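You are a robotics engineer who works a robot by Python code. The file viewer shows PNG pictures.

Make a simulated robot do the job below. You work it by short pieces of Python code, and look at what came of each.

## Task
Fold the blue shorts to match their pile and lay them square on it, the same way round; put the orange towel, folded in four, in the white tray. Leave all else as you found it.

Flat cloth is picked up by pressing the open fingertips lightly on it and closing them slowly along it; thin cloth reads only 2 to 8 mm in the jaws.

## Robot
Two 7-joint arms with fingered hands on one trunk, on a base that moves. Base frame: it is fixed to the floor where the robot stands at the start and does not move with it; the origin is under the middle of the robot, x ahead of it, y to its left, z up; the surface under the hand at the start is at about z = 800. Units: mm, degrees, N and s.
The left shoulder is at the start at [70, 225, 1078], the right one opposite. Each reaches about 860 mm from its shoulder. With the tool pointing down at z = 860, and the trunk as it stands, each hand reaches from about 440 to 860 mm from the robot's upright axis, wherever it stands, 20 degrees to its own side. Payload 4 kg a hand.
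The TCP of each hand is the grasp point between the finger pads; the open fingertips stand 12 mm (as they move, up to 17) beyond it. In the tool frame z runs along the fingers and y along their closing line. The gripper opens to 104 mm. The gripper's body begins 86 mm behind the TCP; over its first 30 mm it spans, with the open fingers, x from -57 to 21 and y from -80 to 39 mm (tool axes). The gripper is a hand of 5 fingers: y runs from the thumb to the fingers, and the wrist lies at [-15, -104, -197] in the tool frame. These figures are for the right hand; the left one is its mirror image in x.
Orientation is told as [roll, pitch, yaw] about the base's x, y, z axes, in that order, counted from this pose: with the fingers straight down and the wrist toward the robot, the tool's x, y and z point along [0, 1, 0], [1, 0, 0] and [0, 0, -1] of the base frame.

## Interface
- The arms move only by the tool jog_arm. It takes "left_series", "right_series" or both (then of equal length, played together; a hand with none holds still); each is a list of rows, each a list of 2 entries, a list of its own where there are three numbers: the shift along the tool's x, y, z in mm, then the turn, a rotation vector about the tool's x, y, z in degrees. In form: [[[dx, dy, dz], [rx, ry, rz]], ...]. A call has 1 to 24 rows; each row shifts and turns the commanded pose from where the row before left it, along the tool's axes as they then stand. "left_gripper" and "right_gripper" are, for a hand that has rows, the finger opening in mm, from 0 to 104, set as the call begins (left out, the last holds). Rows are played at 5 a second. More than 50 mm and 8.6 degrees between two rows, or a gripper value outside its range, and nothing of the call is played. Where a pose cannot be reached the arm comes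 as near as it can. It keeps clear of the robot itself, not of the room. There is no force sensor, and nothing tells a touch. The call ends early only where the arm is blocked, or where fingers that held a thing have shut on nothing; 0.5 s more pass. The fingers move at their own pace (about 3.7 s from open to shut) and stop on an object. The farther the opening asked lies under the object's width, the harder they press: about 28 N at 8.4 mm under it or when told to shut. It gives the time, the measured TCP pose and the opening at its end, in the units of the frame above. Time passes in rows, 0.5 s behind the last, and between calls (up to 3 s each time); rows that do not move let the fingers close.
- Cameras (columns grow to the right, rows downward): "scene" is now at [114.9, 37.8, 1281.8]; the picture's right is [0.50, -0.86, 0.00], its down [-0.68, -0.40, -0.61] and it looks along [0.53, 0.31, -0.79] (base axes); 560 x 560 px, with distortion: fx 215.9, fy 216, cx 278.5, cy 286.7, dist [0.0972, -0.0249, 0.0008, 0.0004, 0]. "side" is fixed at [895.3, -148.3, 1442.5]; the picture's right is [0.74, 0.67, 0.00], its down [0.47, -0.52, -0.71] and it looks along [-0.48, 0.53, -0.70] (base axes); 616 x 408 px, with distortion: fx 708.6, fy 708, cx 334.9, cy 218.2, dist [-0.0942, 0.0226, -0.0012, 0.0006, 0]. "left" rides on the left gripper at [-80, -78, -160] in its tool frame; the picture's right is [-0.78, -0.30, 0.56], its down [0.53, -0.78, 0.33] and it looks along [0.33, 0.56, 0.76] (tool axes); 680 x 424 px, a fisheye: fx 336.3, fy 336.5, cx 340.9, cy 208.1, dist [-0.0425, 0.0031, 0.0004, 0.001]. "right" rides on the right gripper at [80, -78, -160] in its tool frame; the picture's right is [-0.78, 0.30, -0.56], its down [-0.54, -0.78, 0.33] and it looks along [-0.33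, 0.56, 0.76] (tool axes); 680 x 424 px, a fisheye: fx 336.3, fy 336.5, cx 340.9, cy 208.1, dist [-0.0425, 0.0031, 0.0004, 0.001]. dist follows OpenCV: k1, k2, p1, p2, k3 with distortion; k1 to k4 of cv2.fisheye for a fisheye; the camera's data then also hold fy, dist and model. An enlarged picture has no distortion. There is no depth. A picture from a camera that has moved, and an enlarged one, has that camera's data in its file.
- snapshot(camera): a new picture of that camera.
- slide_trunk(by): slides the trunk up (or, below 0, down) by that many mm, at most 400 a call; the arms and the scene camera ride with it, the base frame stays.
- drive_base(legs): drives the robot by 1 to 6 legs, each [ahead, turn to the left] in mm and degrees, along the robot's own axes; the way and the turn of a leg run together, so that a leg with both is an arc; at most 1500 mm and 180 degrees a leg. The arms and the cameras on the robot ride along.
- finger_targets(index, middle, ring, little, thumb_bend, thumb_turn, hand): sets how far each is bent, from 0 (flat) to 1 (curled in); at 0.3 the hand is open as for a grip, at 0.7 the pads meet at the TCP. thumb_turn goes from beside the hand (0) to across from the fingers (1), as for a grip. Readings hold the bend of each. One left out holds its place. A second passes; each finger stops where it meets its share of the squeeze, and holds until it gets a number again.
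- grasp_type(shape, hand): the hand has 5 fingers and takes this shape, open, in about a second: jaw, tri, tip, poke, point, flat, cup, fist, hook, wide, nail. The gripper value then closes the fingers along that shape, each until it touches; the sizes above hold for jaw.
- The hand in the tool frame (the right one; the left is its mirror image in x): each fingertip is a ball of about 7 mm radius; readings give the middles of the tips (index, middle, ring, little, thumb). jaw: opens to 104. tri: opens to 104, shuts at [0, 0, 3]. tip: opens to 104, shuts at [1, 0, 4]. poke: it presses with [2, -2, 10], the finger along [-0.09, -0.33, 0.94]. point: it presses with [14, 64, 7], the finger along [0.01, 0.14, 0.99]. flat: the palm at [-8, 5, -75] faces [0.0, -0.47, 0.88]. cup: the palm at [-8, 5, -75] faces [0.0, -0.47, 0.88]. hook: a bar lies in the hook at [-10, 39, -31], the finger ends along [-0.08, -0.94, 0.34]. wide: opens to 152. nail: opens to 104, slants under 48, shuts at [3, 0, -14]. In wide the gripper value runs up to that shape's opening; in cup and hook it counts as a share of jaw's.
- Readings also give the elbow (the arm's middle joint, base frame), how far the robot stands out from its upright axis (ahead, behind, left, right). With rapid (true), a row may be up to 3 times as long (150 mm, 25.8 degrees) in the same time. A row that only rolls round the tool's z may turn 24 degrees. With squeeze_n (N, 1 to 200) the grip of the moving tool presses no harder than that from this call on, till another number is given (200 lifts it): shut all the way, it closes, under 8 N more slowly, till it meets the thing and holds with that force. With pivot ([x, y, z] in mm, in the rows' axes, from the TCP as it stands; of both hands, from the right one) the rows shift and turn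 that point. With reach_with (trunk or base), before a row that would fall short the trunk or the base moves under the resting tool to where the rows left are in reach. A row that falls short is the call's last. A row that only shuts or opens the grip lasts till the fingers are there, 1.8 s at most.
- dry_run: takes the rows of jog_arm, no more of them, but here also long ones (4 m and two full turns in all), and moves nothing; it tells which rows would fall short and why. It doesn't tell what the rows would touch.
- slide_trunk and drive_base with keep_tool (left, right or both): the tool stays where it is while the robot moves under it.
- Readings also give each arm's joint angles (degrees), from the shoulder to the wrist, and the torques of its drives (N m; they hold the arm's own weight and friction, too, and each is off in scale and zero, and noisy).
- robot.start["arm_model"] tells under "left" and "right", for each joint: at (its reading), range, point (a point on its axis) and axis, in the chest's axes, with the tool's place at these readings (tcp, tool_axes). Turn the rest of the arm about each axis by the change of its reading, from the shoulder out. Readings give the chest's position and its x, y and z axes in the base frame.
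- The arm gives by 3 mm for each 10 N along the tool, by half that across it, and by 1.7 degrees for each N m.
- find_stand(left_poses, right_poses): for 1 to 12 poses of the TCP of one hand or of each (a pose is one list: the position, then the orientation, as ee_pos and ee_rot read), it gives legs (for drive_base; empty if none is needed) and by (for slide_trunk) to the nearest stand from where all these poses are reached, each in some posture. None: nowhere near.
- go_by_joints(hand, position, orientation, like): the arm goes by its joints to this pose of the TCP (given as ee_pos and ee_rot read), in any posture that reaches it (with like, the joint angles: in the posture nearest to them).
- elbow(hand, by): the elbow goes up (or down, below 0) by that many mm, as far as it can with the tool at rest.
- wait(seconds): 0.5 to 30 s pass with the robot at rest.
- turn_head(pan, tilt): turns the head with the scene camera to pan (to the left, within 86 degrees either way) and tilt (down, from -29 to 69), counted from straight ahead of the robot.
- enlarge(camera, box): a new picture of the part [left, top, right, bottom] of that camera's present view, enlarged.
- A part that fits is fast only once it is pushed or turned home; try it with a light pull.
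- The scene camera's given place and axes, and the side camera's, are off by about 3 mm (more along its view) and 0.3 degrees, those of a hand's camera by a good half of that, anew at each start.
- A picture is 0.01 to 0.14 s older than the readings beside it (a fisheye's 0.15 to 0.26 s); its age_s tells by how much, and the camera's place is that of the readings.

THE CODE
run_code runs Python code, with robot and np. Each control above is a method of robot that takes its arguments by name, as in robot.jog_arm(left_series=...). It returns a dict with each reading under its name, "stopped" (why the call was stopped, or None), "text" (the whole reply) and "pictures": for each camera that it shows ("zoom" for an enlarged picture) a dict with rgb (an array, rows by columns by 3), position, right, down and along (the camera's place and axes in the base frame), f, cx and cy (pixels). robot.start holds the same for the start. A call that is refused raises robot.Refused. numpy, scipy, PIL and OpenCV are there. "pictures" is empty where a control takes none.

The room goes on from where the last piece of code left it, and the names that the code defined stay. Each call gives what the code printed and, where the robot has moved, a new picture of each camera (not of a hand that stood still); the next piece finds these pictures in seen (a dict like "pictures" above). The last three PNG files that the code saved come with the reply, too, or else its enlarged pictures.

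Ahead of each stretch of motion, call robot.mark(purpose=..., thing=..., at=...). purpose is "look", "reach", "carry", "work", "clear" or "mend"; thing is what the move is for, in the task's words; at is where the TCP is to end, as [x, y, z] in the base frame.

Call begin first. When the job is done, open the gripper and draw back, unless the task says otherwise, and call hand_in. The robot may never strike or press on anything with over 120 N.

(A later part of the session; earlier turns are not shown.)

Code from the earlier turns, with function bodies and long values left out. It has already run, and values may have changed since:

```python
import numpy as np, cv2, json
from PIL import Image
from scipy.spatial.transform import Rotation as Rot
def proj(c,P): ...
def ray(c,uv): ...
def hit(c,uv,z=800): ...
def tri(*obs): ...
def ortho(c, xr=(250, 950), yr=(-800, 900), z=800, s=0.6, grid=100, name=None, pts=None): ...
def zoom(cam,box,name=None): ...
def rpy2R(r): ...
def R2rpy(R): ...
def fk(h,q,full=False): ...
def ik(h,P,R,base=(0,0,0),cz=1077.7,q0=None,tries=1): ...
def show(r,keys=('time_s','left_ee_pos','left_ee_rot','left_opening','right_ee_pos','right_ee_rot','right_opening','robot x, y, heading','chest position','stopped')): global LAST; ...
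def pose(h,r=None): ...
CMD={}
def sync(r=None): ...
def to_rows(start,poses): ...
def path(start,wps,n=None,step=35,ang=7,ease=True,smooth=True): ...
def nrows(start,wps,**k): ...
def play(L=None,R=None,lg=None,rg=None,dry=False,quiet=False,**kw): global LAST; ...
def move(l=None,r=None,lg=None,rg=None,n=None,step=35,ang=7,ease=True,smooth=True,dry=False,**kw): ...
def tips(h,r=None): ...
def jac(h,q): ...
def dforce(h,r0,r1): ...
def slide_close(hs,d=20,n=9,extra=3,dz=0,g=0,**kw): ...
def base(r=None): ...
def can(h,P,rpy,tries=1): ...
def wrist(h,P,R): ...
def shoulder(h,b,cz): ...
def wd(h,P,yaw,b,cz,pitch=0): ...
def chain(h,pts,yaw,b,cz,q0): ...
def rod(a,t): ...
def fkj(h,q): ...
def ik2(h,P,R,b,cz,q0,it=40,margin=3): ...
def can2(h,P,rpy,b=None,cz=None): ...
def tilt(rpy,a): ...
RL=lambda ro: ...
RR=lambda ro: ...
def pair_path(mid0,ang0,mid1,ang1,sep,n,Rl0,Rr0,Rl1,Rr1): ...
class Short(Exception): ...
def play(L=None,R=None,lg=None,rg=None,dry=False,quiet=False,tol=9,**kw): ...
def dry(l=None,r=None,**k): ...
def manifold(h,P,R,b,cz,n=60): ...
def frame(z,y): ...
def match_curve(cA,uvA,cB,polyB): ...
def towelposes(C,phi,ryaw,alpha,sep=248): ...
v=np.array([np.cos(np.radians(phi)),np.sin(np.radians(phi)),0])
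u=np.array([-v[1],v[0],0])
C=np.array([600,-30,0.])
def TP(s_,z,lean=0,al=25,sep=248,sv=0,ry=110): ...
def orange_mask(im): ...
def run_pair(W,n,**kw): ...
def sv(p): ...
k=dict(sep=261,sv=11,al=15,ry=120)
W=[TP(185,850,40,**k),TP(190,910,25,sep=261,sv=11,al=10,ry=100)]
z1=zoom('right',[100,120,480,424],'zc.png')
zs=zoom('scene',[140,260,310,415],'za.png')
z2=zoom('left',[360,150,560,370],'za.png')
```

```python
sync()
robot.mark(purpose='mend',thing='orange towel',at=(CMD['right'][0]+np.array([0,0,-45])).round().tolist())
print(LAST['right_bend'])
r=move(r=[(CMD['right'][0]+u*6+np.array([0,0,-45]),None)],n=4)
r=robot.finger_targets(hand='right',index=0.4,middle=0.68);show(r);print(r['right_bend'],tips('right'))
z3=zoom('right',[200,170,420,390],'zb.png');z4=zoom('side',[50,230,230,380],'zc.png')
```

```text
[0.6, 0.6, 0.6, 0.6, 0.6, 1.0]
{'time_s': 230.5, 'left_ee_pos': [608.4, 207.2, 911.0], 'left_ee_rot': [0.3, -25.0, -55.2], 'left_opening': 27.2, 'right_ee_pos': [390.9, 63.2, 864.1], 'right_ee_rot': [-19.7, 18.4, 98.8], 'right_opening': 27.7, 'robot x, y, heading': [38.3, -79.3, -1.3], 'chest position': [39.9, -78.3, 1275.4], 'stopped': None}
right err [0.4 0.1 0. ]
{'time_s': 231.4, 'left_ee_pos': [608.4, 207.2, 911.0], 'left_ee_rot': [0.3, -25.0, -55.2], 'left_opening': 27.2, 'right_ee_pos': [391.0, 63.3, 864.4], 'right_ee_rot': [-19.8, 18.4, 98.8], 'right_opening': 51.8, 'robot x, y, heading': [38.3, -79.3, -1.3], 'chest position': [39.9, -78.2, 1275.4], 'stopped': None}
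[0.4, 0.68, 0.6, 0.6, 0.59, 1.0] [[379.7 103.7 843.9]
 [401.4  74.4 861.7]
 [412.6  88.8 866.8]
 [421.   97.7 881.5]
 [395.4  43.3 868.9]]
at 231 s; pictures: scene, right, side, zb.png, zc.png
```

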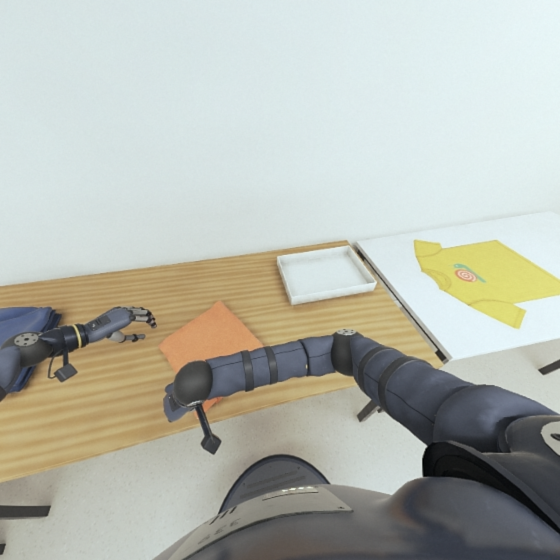

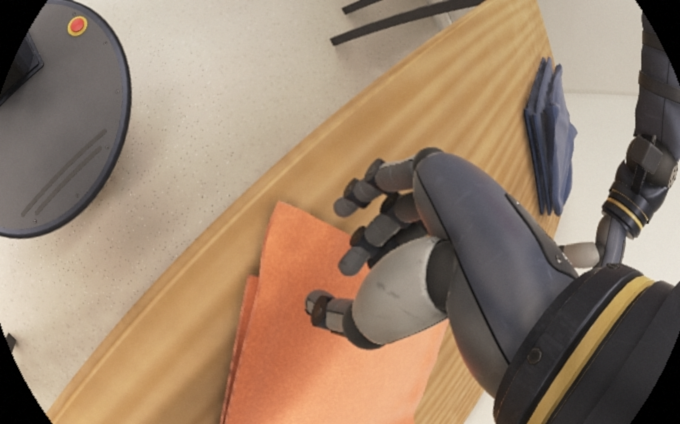

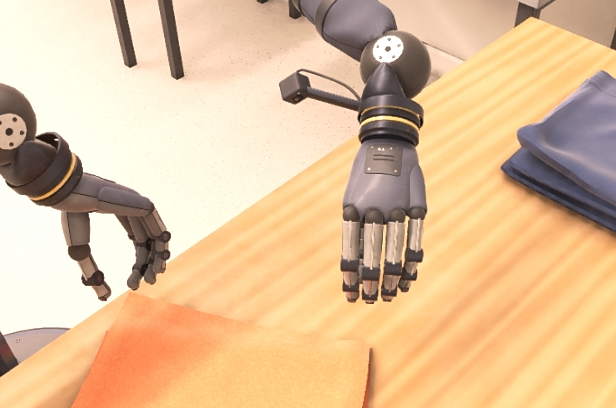

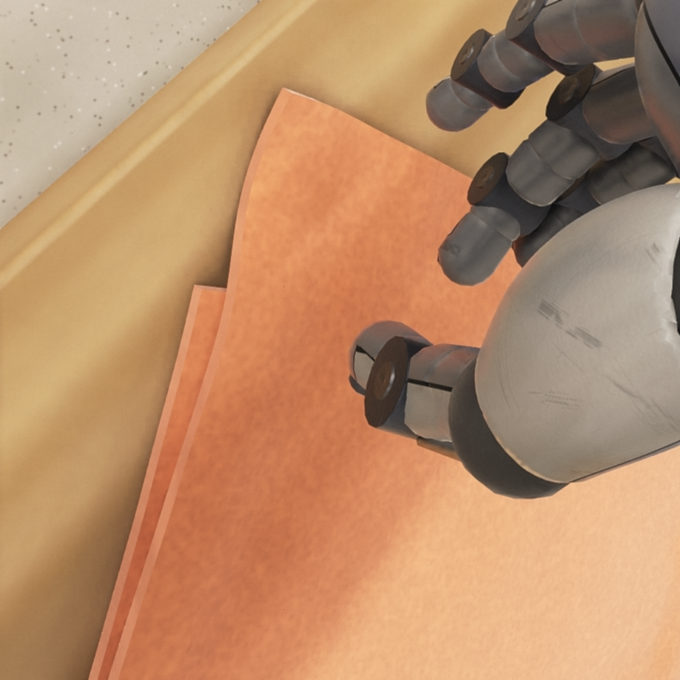

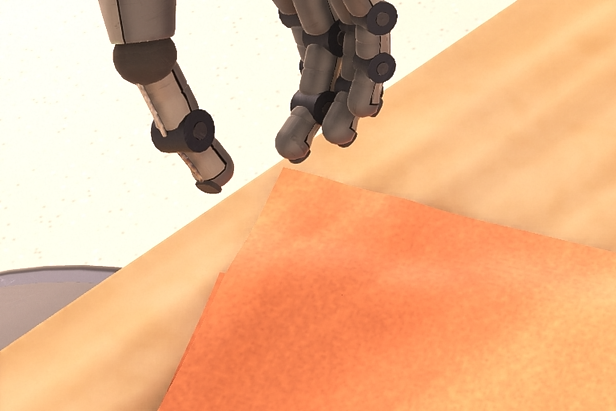

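```python
sync()
Pn=C+u*(-40)+v*(-120)+np.array([0,0,920])
robot.mark(purpose='mend',thing='orange towel',at=Pn.round().tolist())
r=move(r=[(CMD['right'][0]+np.array([10,-25,40]),None),(Pn,(0,0,122))],rg=36,step=30,ang=5)
zs=zoom('scene',[140,280,290,425],'za.png')
P7={k:robot.snapshot(camera=k)['pictures'][k] for k in ('side','right','left')}
def ortho_uv(c,z,sr=(-130,280),vr=(-200,220),s=1.4,grid=50):
    W=int((sr[1]-sr[0])*s);H=int((vr[1]-vr[0])*s)
    S,V=np.meshgrid(sr[1]-np.arange(W)/s,vr[1]-np.arange(H)/s)
    P=C+S[...,None]*u+V[...,None]*v+np.array([0,0,z]);uv=proj(c,P).astype(np.float32)
    im=cv2.remap(np.ascontiguousarray(c['rgb']),uv[...,0],uv[...,1],cv2.INTER_CUBIC);ov=im.copy()
    for x in range(-400,401,grid):
        a=int(round((sr[1]-x)*s));cv2.line(ov,(a,0),(a,H),(255,255,255),1);b_=int(round((vr[1]-x)*s));cv2.line(ov,(0,b_),(W,b_),(255,255,255),1)
    im=cv2.addWeighted(ov,0.35,im,0.65,0)
    for x in range(-400,401,grid):
        cv2.putText(im,str(x),(int((sr[1]-x)*s)+2,11),0,0.38,(0,0,255),1);cv2.putText(im,str(x),(2,int((vr[1]-x)*s)-2),0,0.38,(0,0,255),1)
    return im
Image.fromarray(np.hstack([ortho_uv(zs,806),ortho_uv(P7['right'],806)])).save('o1.png')
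Image.fromarray(np.hstack([ortho_uv(P7['left'],806),ortho_uv(P7['side'],806)])).save('o2.png')
```

```text
{'time_s': 234.1, 'left_ee_pos': [608.6, 207.1, 910.9], 'left_ee_rot': [0.3, -25.0, -55.1], 'left_opening': 27.2, 'right_ee_pos': [524.3, -132.0, 920.3], 'right_ee_rot': [0.0, -0.1, 122.0], 'right_opening': 35.7, 'robot x, y, heading': [38.3, -79.3, -1.4], 'chest position': [40.2, -78.3, 1275.4], 'stopped': None}
right err [-0.3 -0.4  0.3]
at 234 s; pictures: scene, right, side, za.png, o1.png, o2.png
```

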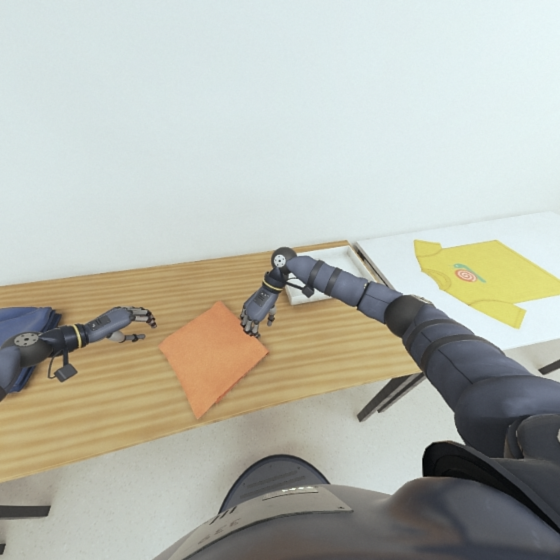

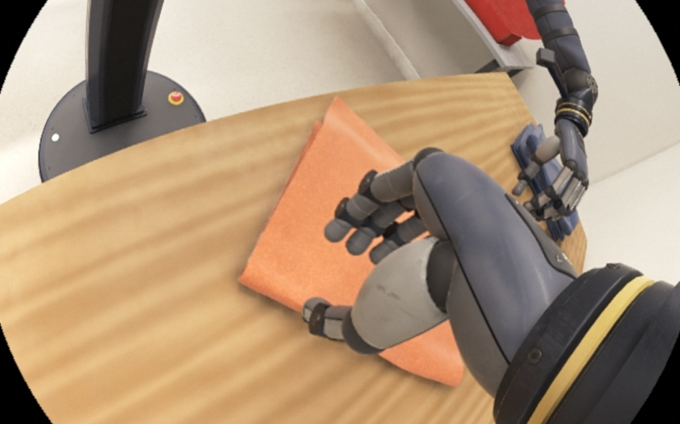

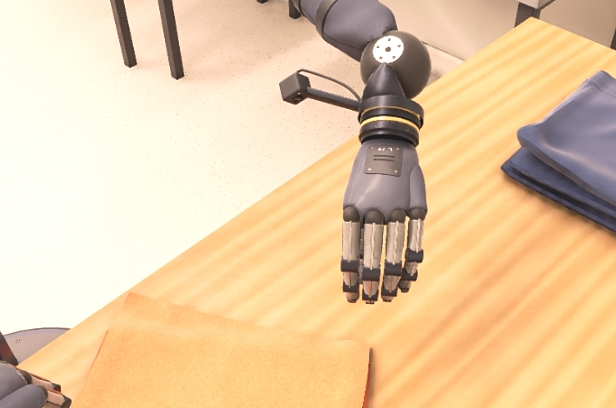

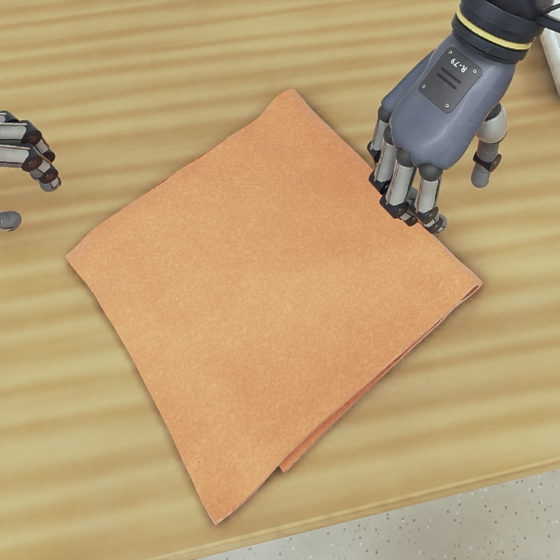

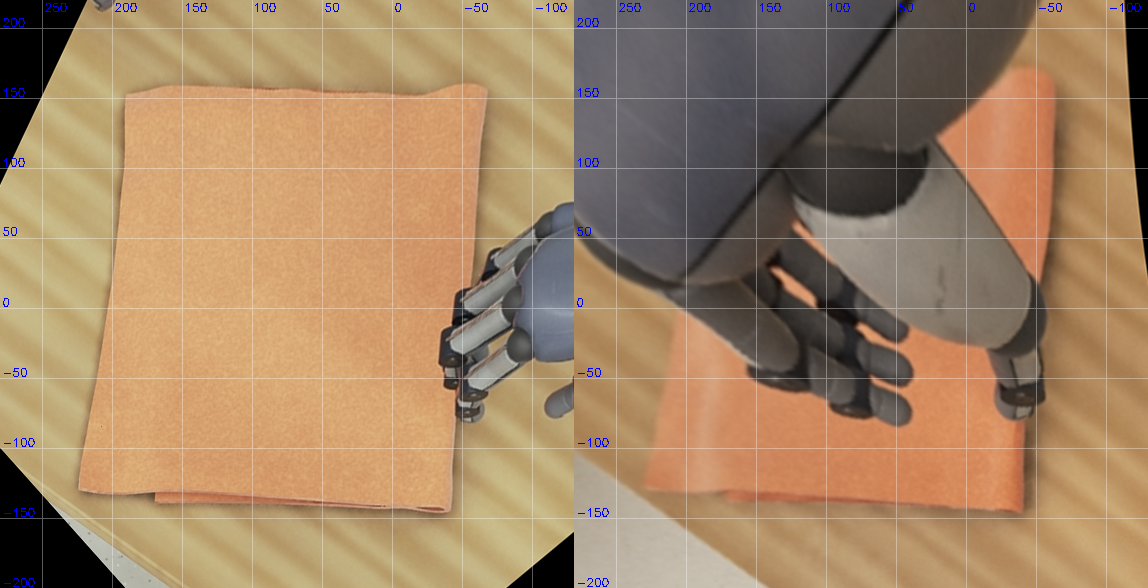

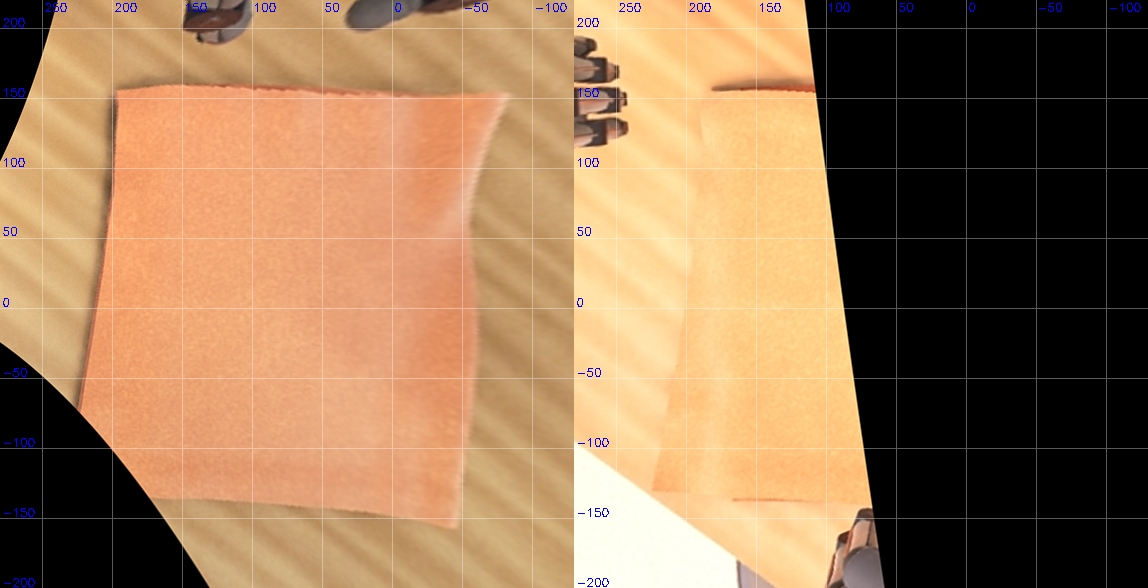

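```python
sync()
def UV(s_,v_,z): return C+u*s_+v*v_+np.array([0,0,z])
robot.mark(purpose='mend',thing='orange towel',at=UV(-24,-112,815).round().tolist())
Lw=[(UV(20,125,890),(0,-8,-52)),(UV(-52,118,850),(0,0,-52)),(UV(-52,118,816),tilt((0,0,-52),-1))]
Rw=[(UV(-28,-114,880),(0,0,127)),(UV(-24,-112,850),(0,0,128)),(UV(-24,-112,815),tilt((0,0,128),-1.3))]
n=14;L=path(CMD['left'],Lw,n=n);R=path(CMD['right'],Rw,n=n)
t=robot.dry_run(left_series=to_rows(CMD['left'],L),right_series=to_rows(CMD['right'],R))['text'];print(t[:100])
if t.startswith('every row'):
    r=play(L,R,lg=22,rg=41)
    print([sv(t) for t in tips('left')],tips('left')[:,2],[sv(t) for t in tips('right')],tips('right')[:,2])
    a=zoom('left',[280,170,480,370],'za.png');b_=zoom('right',[200,170,420,390],'zb.png')
```

```text
every row is in reach
left fingertips at the last pose, as now bent (base frame): [[732.0, -24.0, 81
{'time_s': 237.4, 'left_ee_pos': [724.1, -5.2, 817.2], 'left_ee_rot': [-0.2, -0.9, -52.2], 'left_opening': 22.7, 'right_ee_pos': [521.9, -113.8, 816.6], 'right_ee_rot': [0.2, -1.2, 128.0], 'right_opening': 40.5, 'robot x, y, heading': [38.3, -79.3, -1.3], 'chest position': [38.8, -78.8, 1275.4], 'stopped': None}
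left err [-2.4 -0.3  1.2]
right err [-0.1  0.1  1.6]
[(-69.4, 110.8), (-68.7, 127.9), (-67.1, 143.9), (-69.8, 158.8), (-31.7, 115.2)] [813.4 812.5 818.1 830.2 813.7] [(2.8, -119.3), (3.7, -102.4), (5.5, -86.7), (8.5, -70.6), (-52.5, -110.7)] [813.2 813.5 817.5 829.2 813. ]
at 237 s; pictures: scene, right, left, side, za.png, zb.png
```

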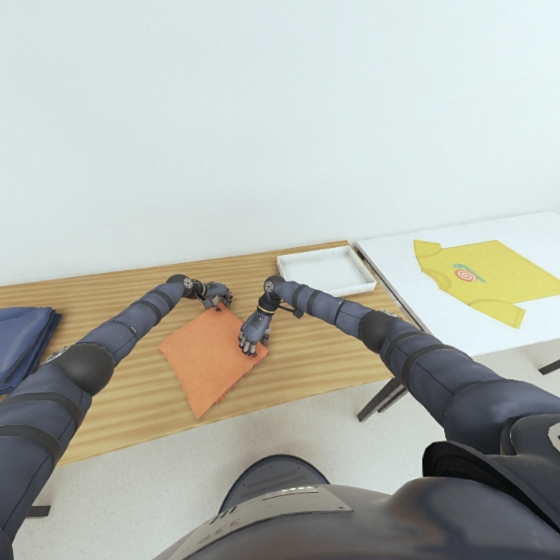

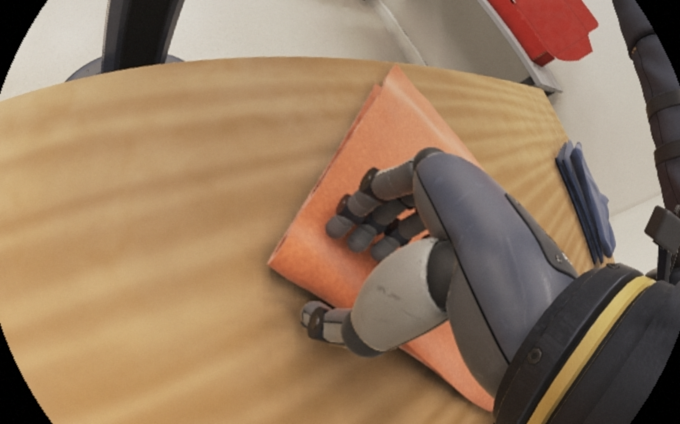

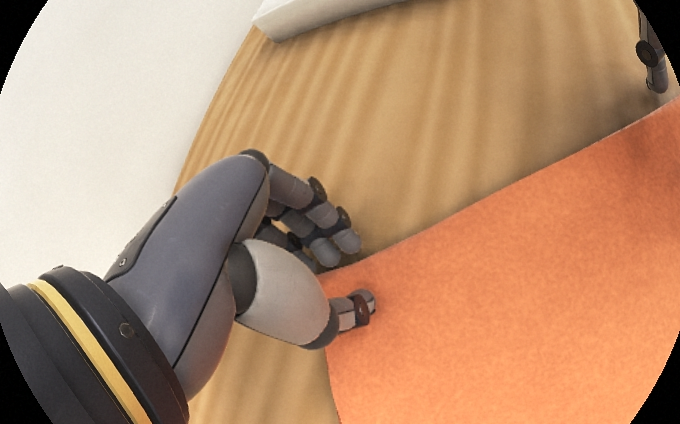

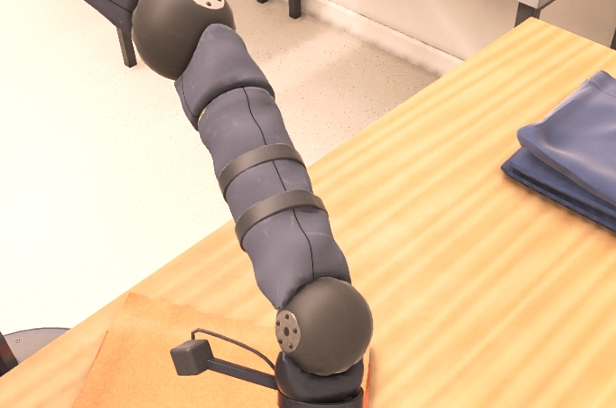

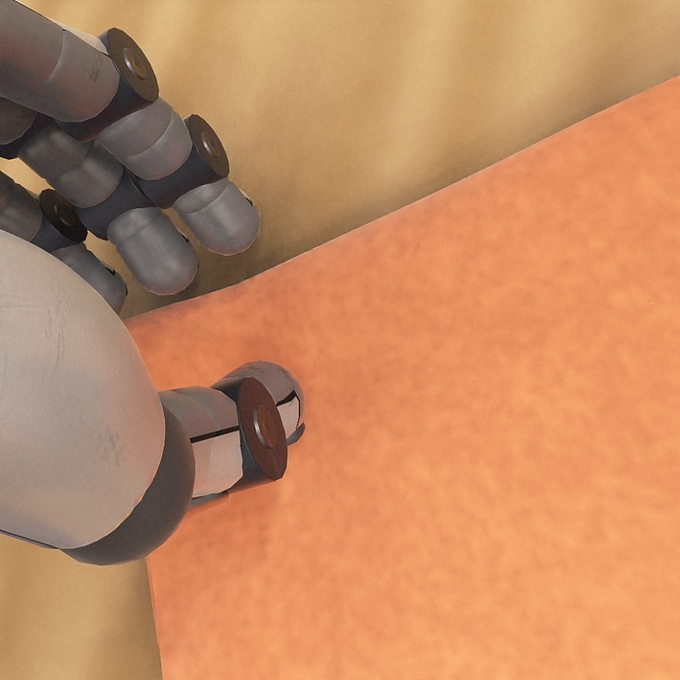

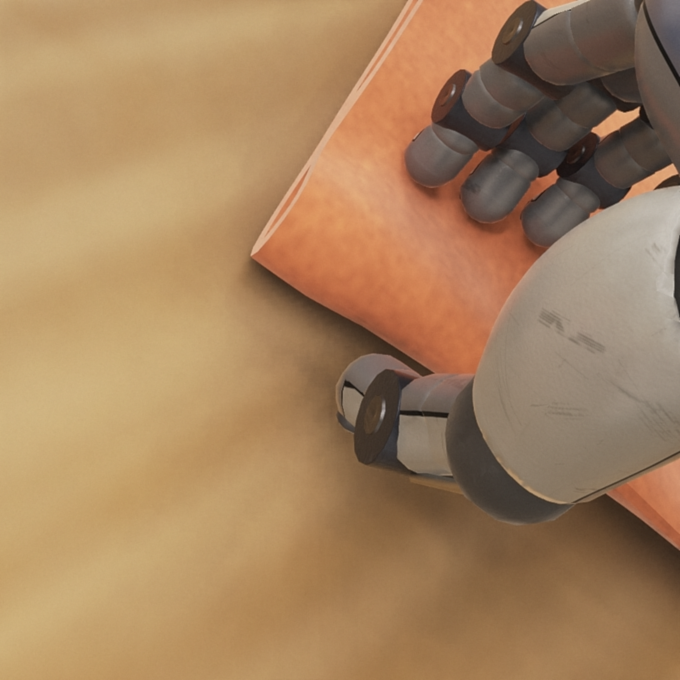

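```python
r=slide_close(['left','right'],d={'left':5,'right':-16},n=7,extra=2)
r=move(l=[(CMD['left'][0]-u*12+np.array([0,0,16]),None)],r=[(CMD['right'][0]-u*22+np.array([0,0,16]),None)],n=5)
a=zoom('left',[280,170,480,370],'za.png');b_=zoom('right',[200,40,440,390],'zb.png');zs=zoom('scene',[140,280,290,425],'zc.png')
```

```text
{'time_s': 239.6, 'left_ee_pos': [727.3, -9.8, 818.1], 'left_ee_rot': [-0.1, -1.0, -52.3], 'left_opening': 0.0, 'right_ee_pos': [531.2, -125.0, 817.7], 'right_ee_rot': [-0.1, -1.4, 128.0], 'right_opening': 0.0, 'robot x, y, heading': [38.3, -79.3, -1.3], 'chest position': [38.5, -78.2, 1275.3], 'stopped': None}
left err [-2.3 -0.9  2.1]
right err [-0.7  1.5  2.7]
{'time_s': 241.2, 'left_ee_pos': [735.0, -18.5, 832.2], 'left_ee_rot': [-0.2, -0.9, -52.2], 'left_opening': 0.0, 'right_ee_pos': [544.5, -144.9, 831.3], 'right_ee_rot': [0.1, -1.3, 127.9], 'right_opening': 0.0, 'robot x, y, heading': [38.3, -79.3, -1.4], 'chest position': [39.9, -78.4, 1275.0], 'stopped': None}
left err [-1.4  0.2  0.2]
right err [ 0.  -0.4  0.3]
at 241 s; pictures: scene, right, left, side, za.png, zb.png, zc.png
```

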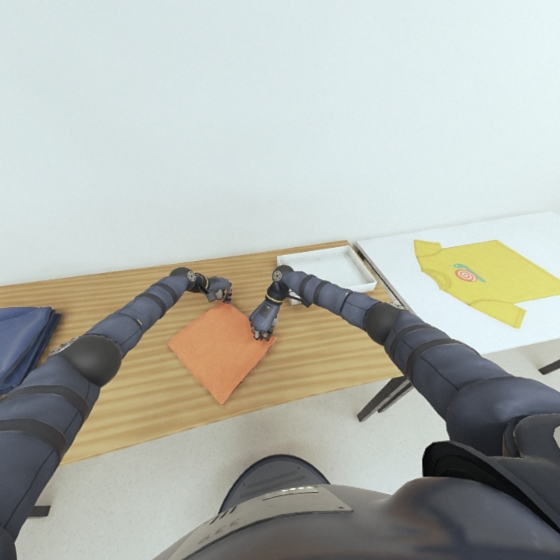

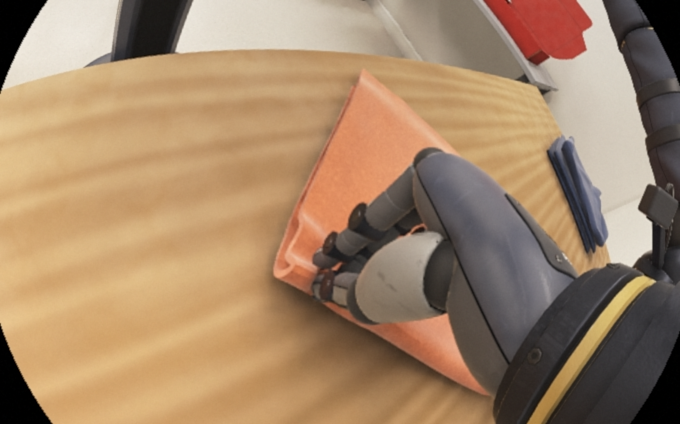

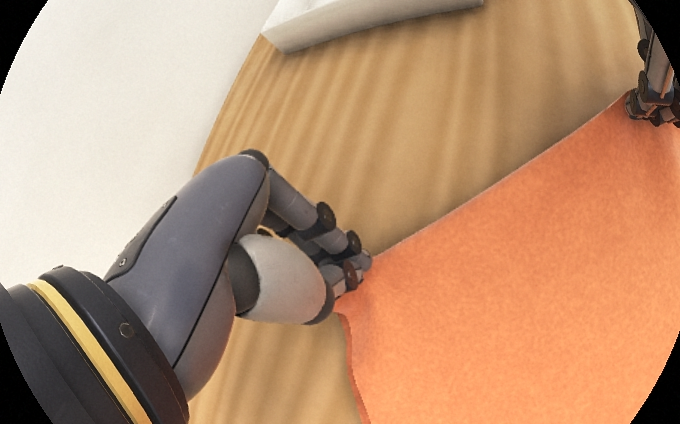

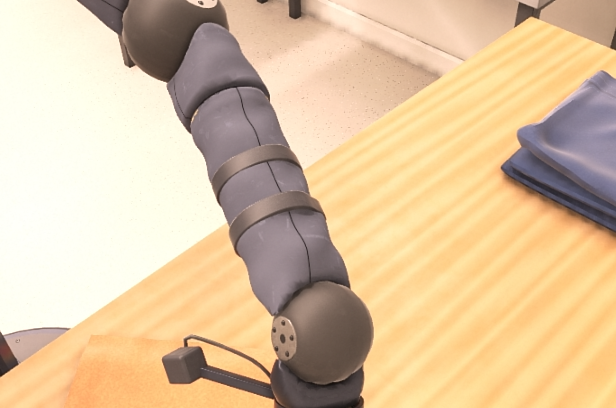

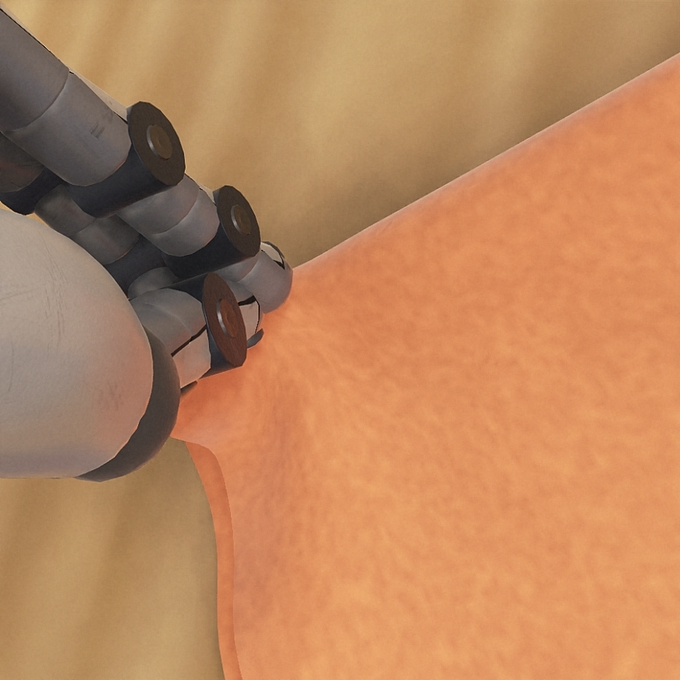

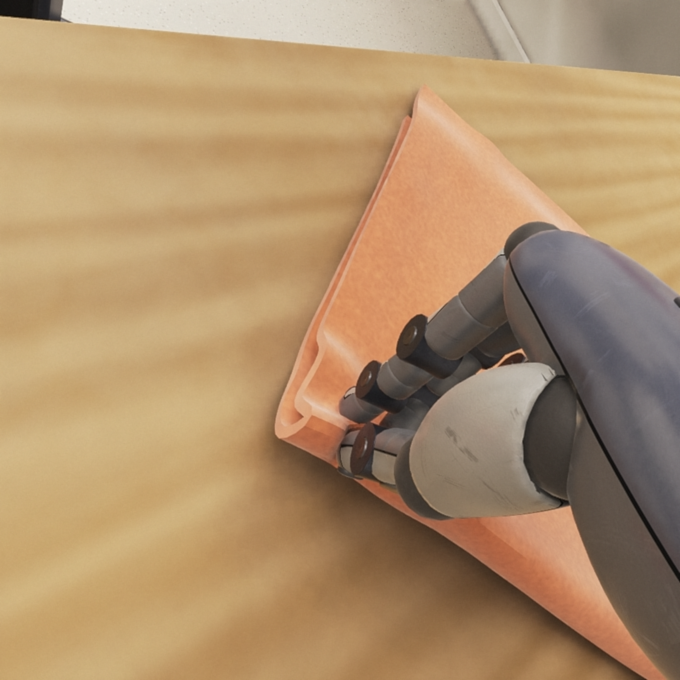

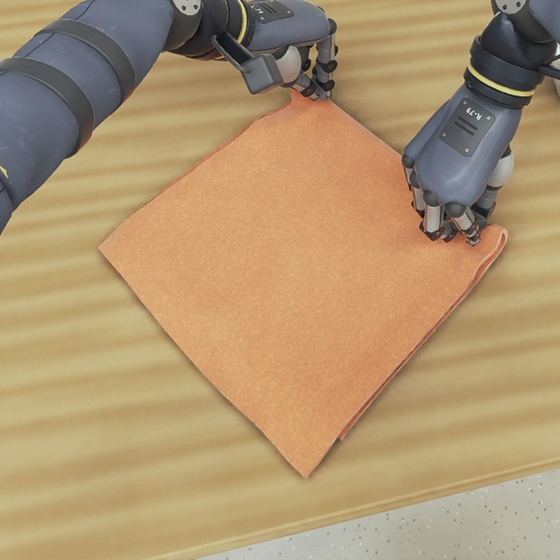

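```python
P7={k:robot.snapshot(camera=k)['pictures'][k] for k in ('side','right','left')}
Image.fromarray(np.hstack([ortho_uv(zs,805),ortho_uv(P7['right'],805)])).save('o1.png')
print(sv(pose('left')[0]),sv(pose('right')[0]))
z3=zoom('right',[250,190,360,310],'za.png');z4=zoom('left',[290,240,420,424],'zb.png')
```

```text
(-68.0, 117.2) (-62.3, -111.4)
at 241 s; pictures: o1.png, za.png, zb.png
```

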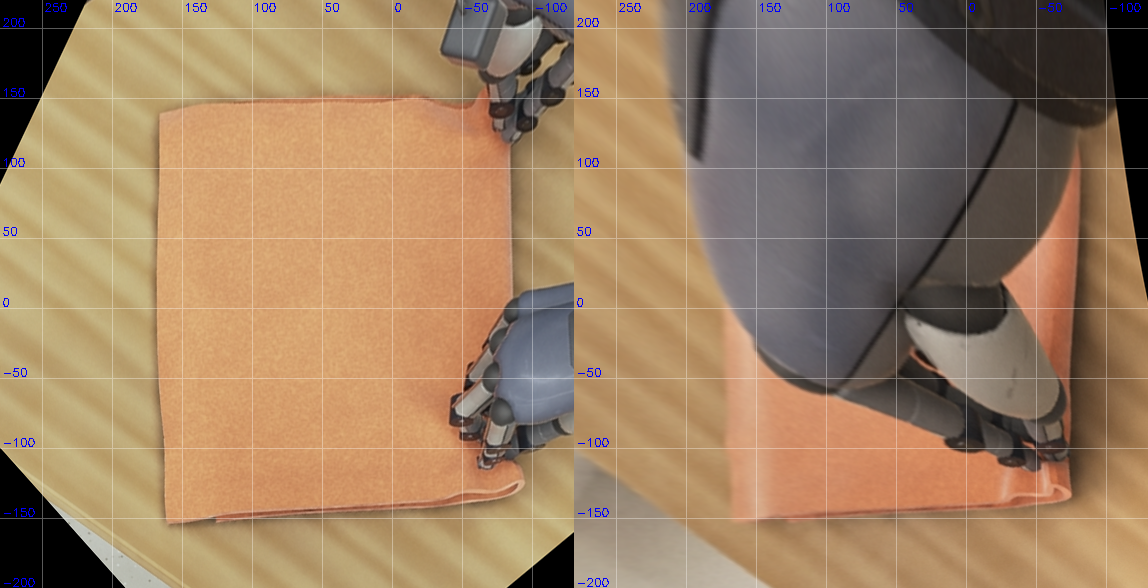

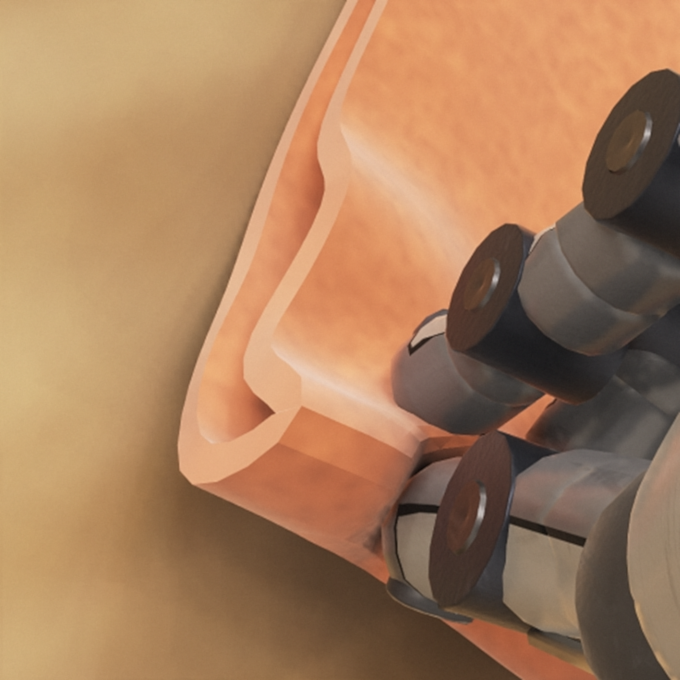

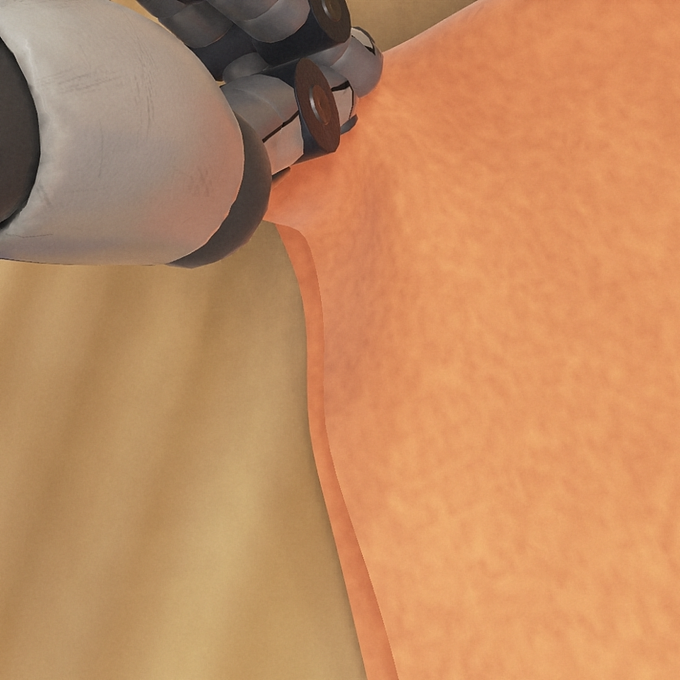

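```python
r=move(l=[(UV(-66,114,846),tilt((0,0,-54),4))],lg=34,n=7)
a=zoom('left',[280,170,480,370],'za.png')
lc=robot.snapshot(camera='left')['pictures']['left']
Image.fromarray(ortho_uv(lc,811,sr=(-130,100),vr=(-50,200),s=2.5,grid=20)).save('o1.png')
print([sv(t) for t in tips('left')],tips('left')[:,2])
```

```text
{'time_s': 244.0, 'left_ee_pos': [729.3, -17.9, 845.5], 'left_ee_rot': [0.2, 3.9, -54.0], 'left_opening': 32.5, 'right_ee_pos': [544.4, -144.7, 831.1], 'right_ee_rot': [0.1, -1.3, 127.9], 'right_opening': 0.0, 'robot x, y, heading': [38.3, -79.3, -1.3], 'chest position': [39.9, -78.5, 1275.0], 'stopped': None}
left err [-1.9  0.8 -0.5]
[(-87.8, 107.5), (-88.1, 123.9), (-88.6, 140.5), (-90.8, 156.2), (-39.4, 112.6)] [840.2 840.3 843.9 856.5 844.3]
at 244 s; pictures: scene, left, side, za.png, o1.png
```

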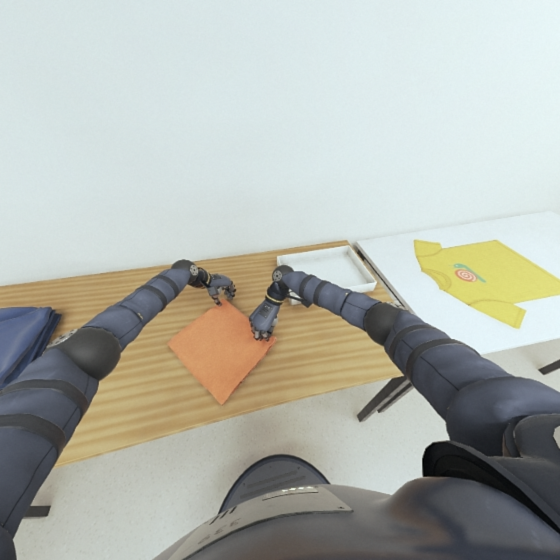

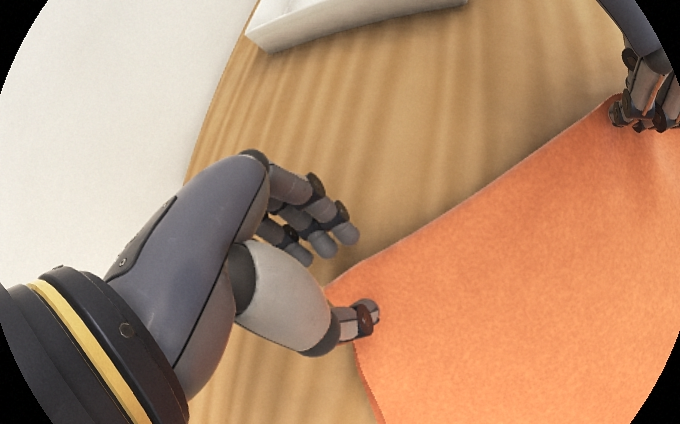

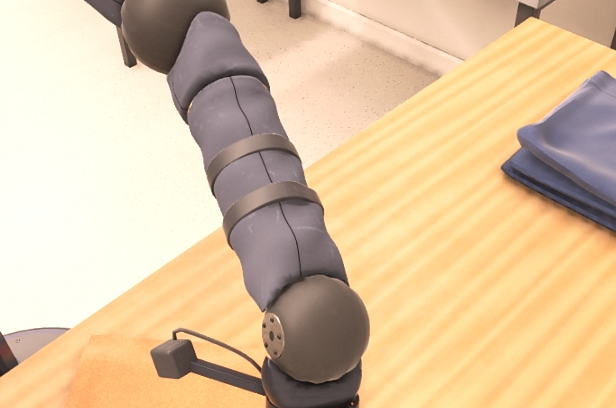

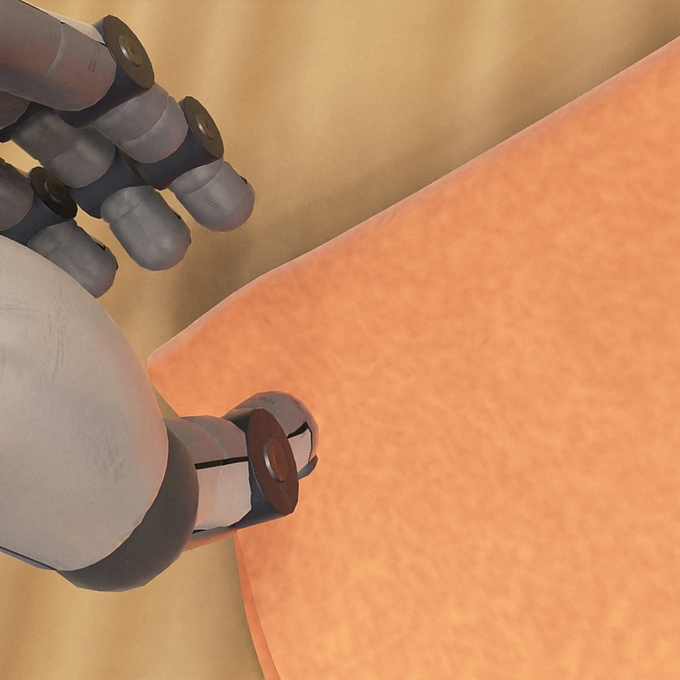

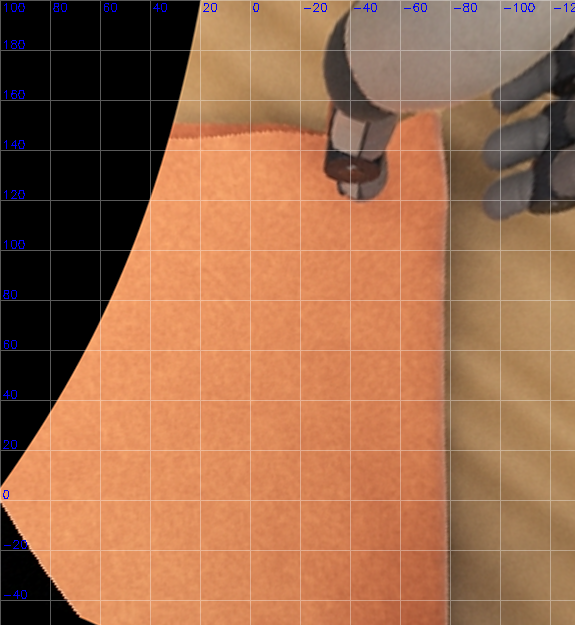

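```python
r=move(l=[(UV(-71,114,813),tilt((0,0,-54),4))],n=5);print([sv(t) for t in tips('left')],tips('left')[:,2])
r=slide_close(['left'],d=2,n=6,extra=2)
r=move(l=[(UV(-72,116,845),tilt((0,0,-54),0))],r=[(UV(-66,-113,845),None)],n=4)
a=zoom('left',[280,170,480,370],'za.png');zs=zoom('scene',[140,280,290,425],'zc.png')
```

```text
{'time_s': 245.4, 'left_ee_pos': [732.3, -23.0, 814.6], 'left_ee_rot': [0.2, 3.9, -54.0], 'left_opening': 33.3, 'right_ee_pos': [544.0, -144.9, 831.4], 'right_ee_rot': [0.1, -1.2, 127.9], 'right_opening': 0.0, 'robot x, y, heading': [38.3, -79.3, -1.3], 'chest position': [39.2, -78.8, 1275.1], 'stopped': None}
left err [-1.8 -0.2  1.6]
[(-93.7, 107.0), (-94.0, 123.4), (-94.5, 140.0), (-96.7, 155.7), (-44.0, 112.0)] [809.3 809.4 813.  825.6 813.5]
{'time_s': 248.6, 'left_ee_pos': [733.7, -24.1, 814.5], 'left_ee_rot': [0.3, 3.9, -54.0], 'left_opening': 0.0, 'right_ee_pos': [543.9, -144.5, 831.5], 'right_ee_rot': [0.1, -1.2, 127.9], 'right_opening': 0.0, 'robot x, y, heading': [38.3, -79.3, -1.3], 'chest position': [39.1, -78.3, 1275.0], 'stopped': None}
left err [-1.6  0.3  1.5]
{'time_s': 249.8, 'left_ee_pos': [734.3, -21.9, 844.8], 'left_ee_rot': [-0.1, 0.2, -54.2], 'left_opening': 0.0, 'right_ee_pos': [545.0, -149.2, 845.6], 'right_ee_rot': [0.1, -1.2, 127.9], 'right_opening': 0.0, 'robot x, y, heading': [38.3, -79.3, -1.4], 'chest position': [39.9, -78.4, 1275.4], 'stopped': None}
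left err [-2.   0.5 -0.2]
right err [-0.3 -0.3  0.6]
at 250 s; pictures: scene, right, left, side, za.png, zc.png
```

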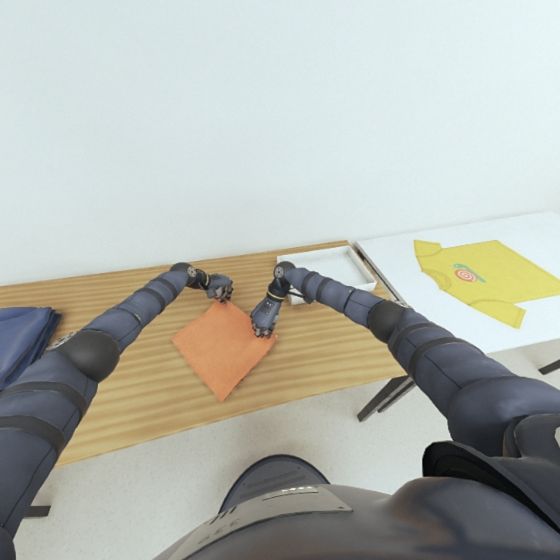

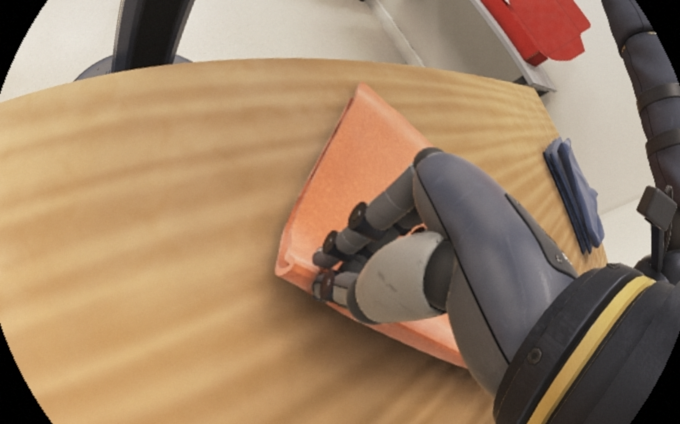

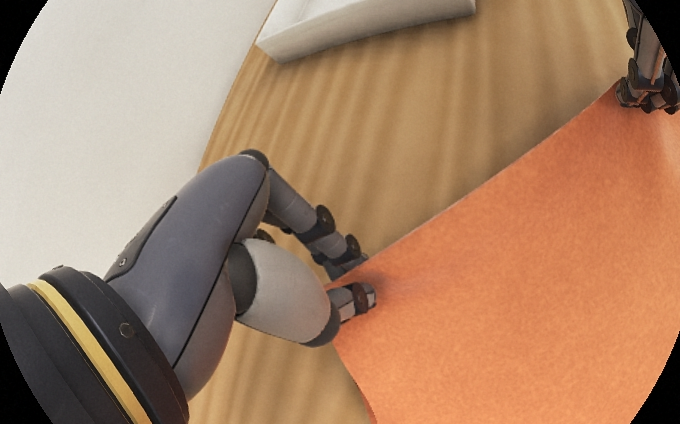

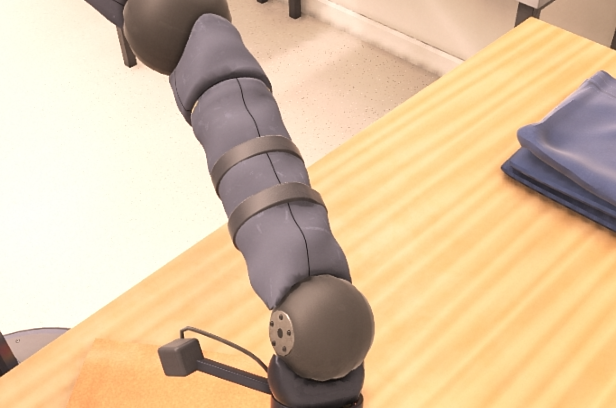

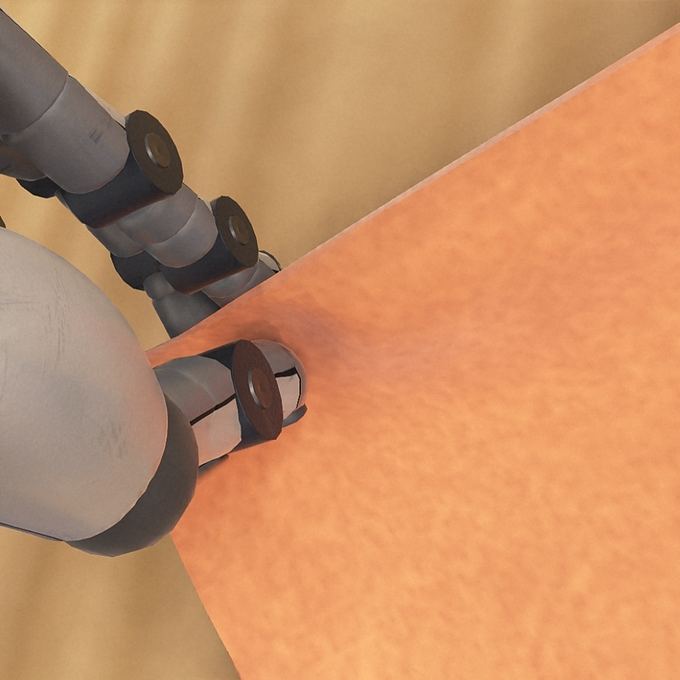

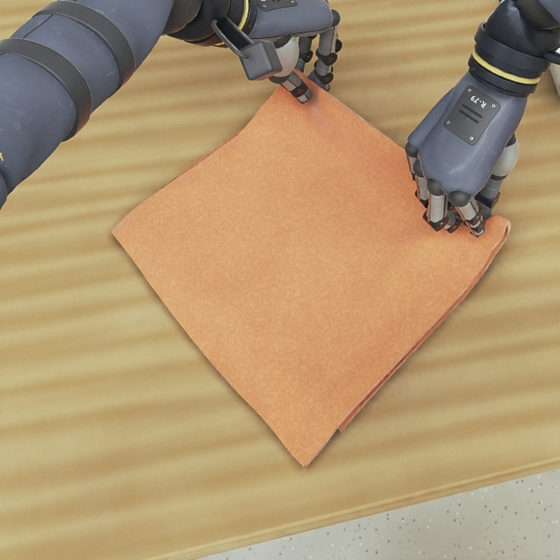

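```python
sync()
pl,pr=CMD['left'][0],CMD['right'][0];dv=pl-pr;sep=np.linalg.norm(dv);a0=np.degrees(np.arctan2(dv[1],dv[0]));print(sep,a0)
Rl0,Rr0=CMD['left'][1],CMD['right'][1]
def PP(m,a,lean=0,sep=sep+2):
    vv=np.array([np.cos(np.radians(a)),np.sin(np.radians(a)),0]);Q=(Rot.from_rotvec(vv*np.radians(lean))*Rot.from_euler('z',a-a0,degrees=True)).as_matrix()
    m=np.array(m,float);return (m+vv*sep/2,Q@Rl0),(m-vv*sep/2,Q@Rr0)
robot.mark(purpose='mend',thing='orange towel',at=[441,55,1070])
W=[PP((605,-35,945),a0-2),PP((570,40,1045),a0-8),PP((551,85,1072),16)]
r=run_pair(W,18)
zs=zoom('scene',[110,230,300,420],'zc.png')
```

```text
228.12369451681246 33.919946015776524
{'time_s': 253.9, 'left_ee_pos': [660.4, 116.8, 1070.9], 'left_ee_rot': [0.3, -0.2, -72.1], 'left_opening': 0.0, 'right_ee_pos': [439.7, 53.8, 1071.9], 'right_ee_rot': [-0.3, -1.2, 110.0], 'right_opening': 0.0, 'robot x, y, heading': [38.3, -79.3, -1.3], 'chest position': [39.8, -78.1, 1275.1], 'stopped': None}
left err [-1.2  0.1 -1.1]
right err [-0.7  0.5 -0.1]
at 254 s; pictures: scene, right, left, side, zc.png
```

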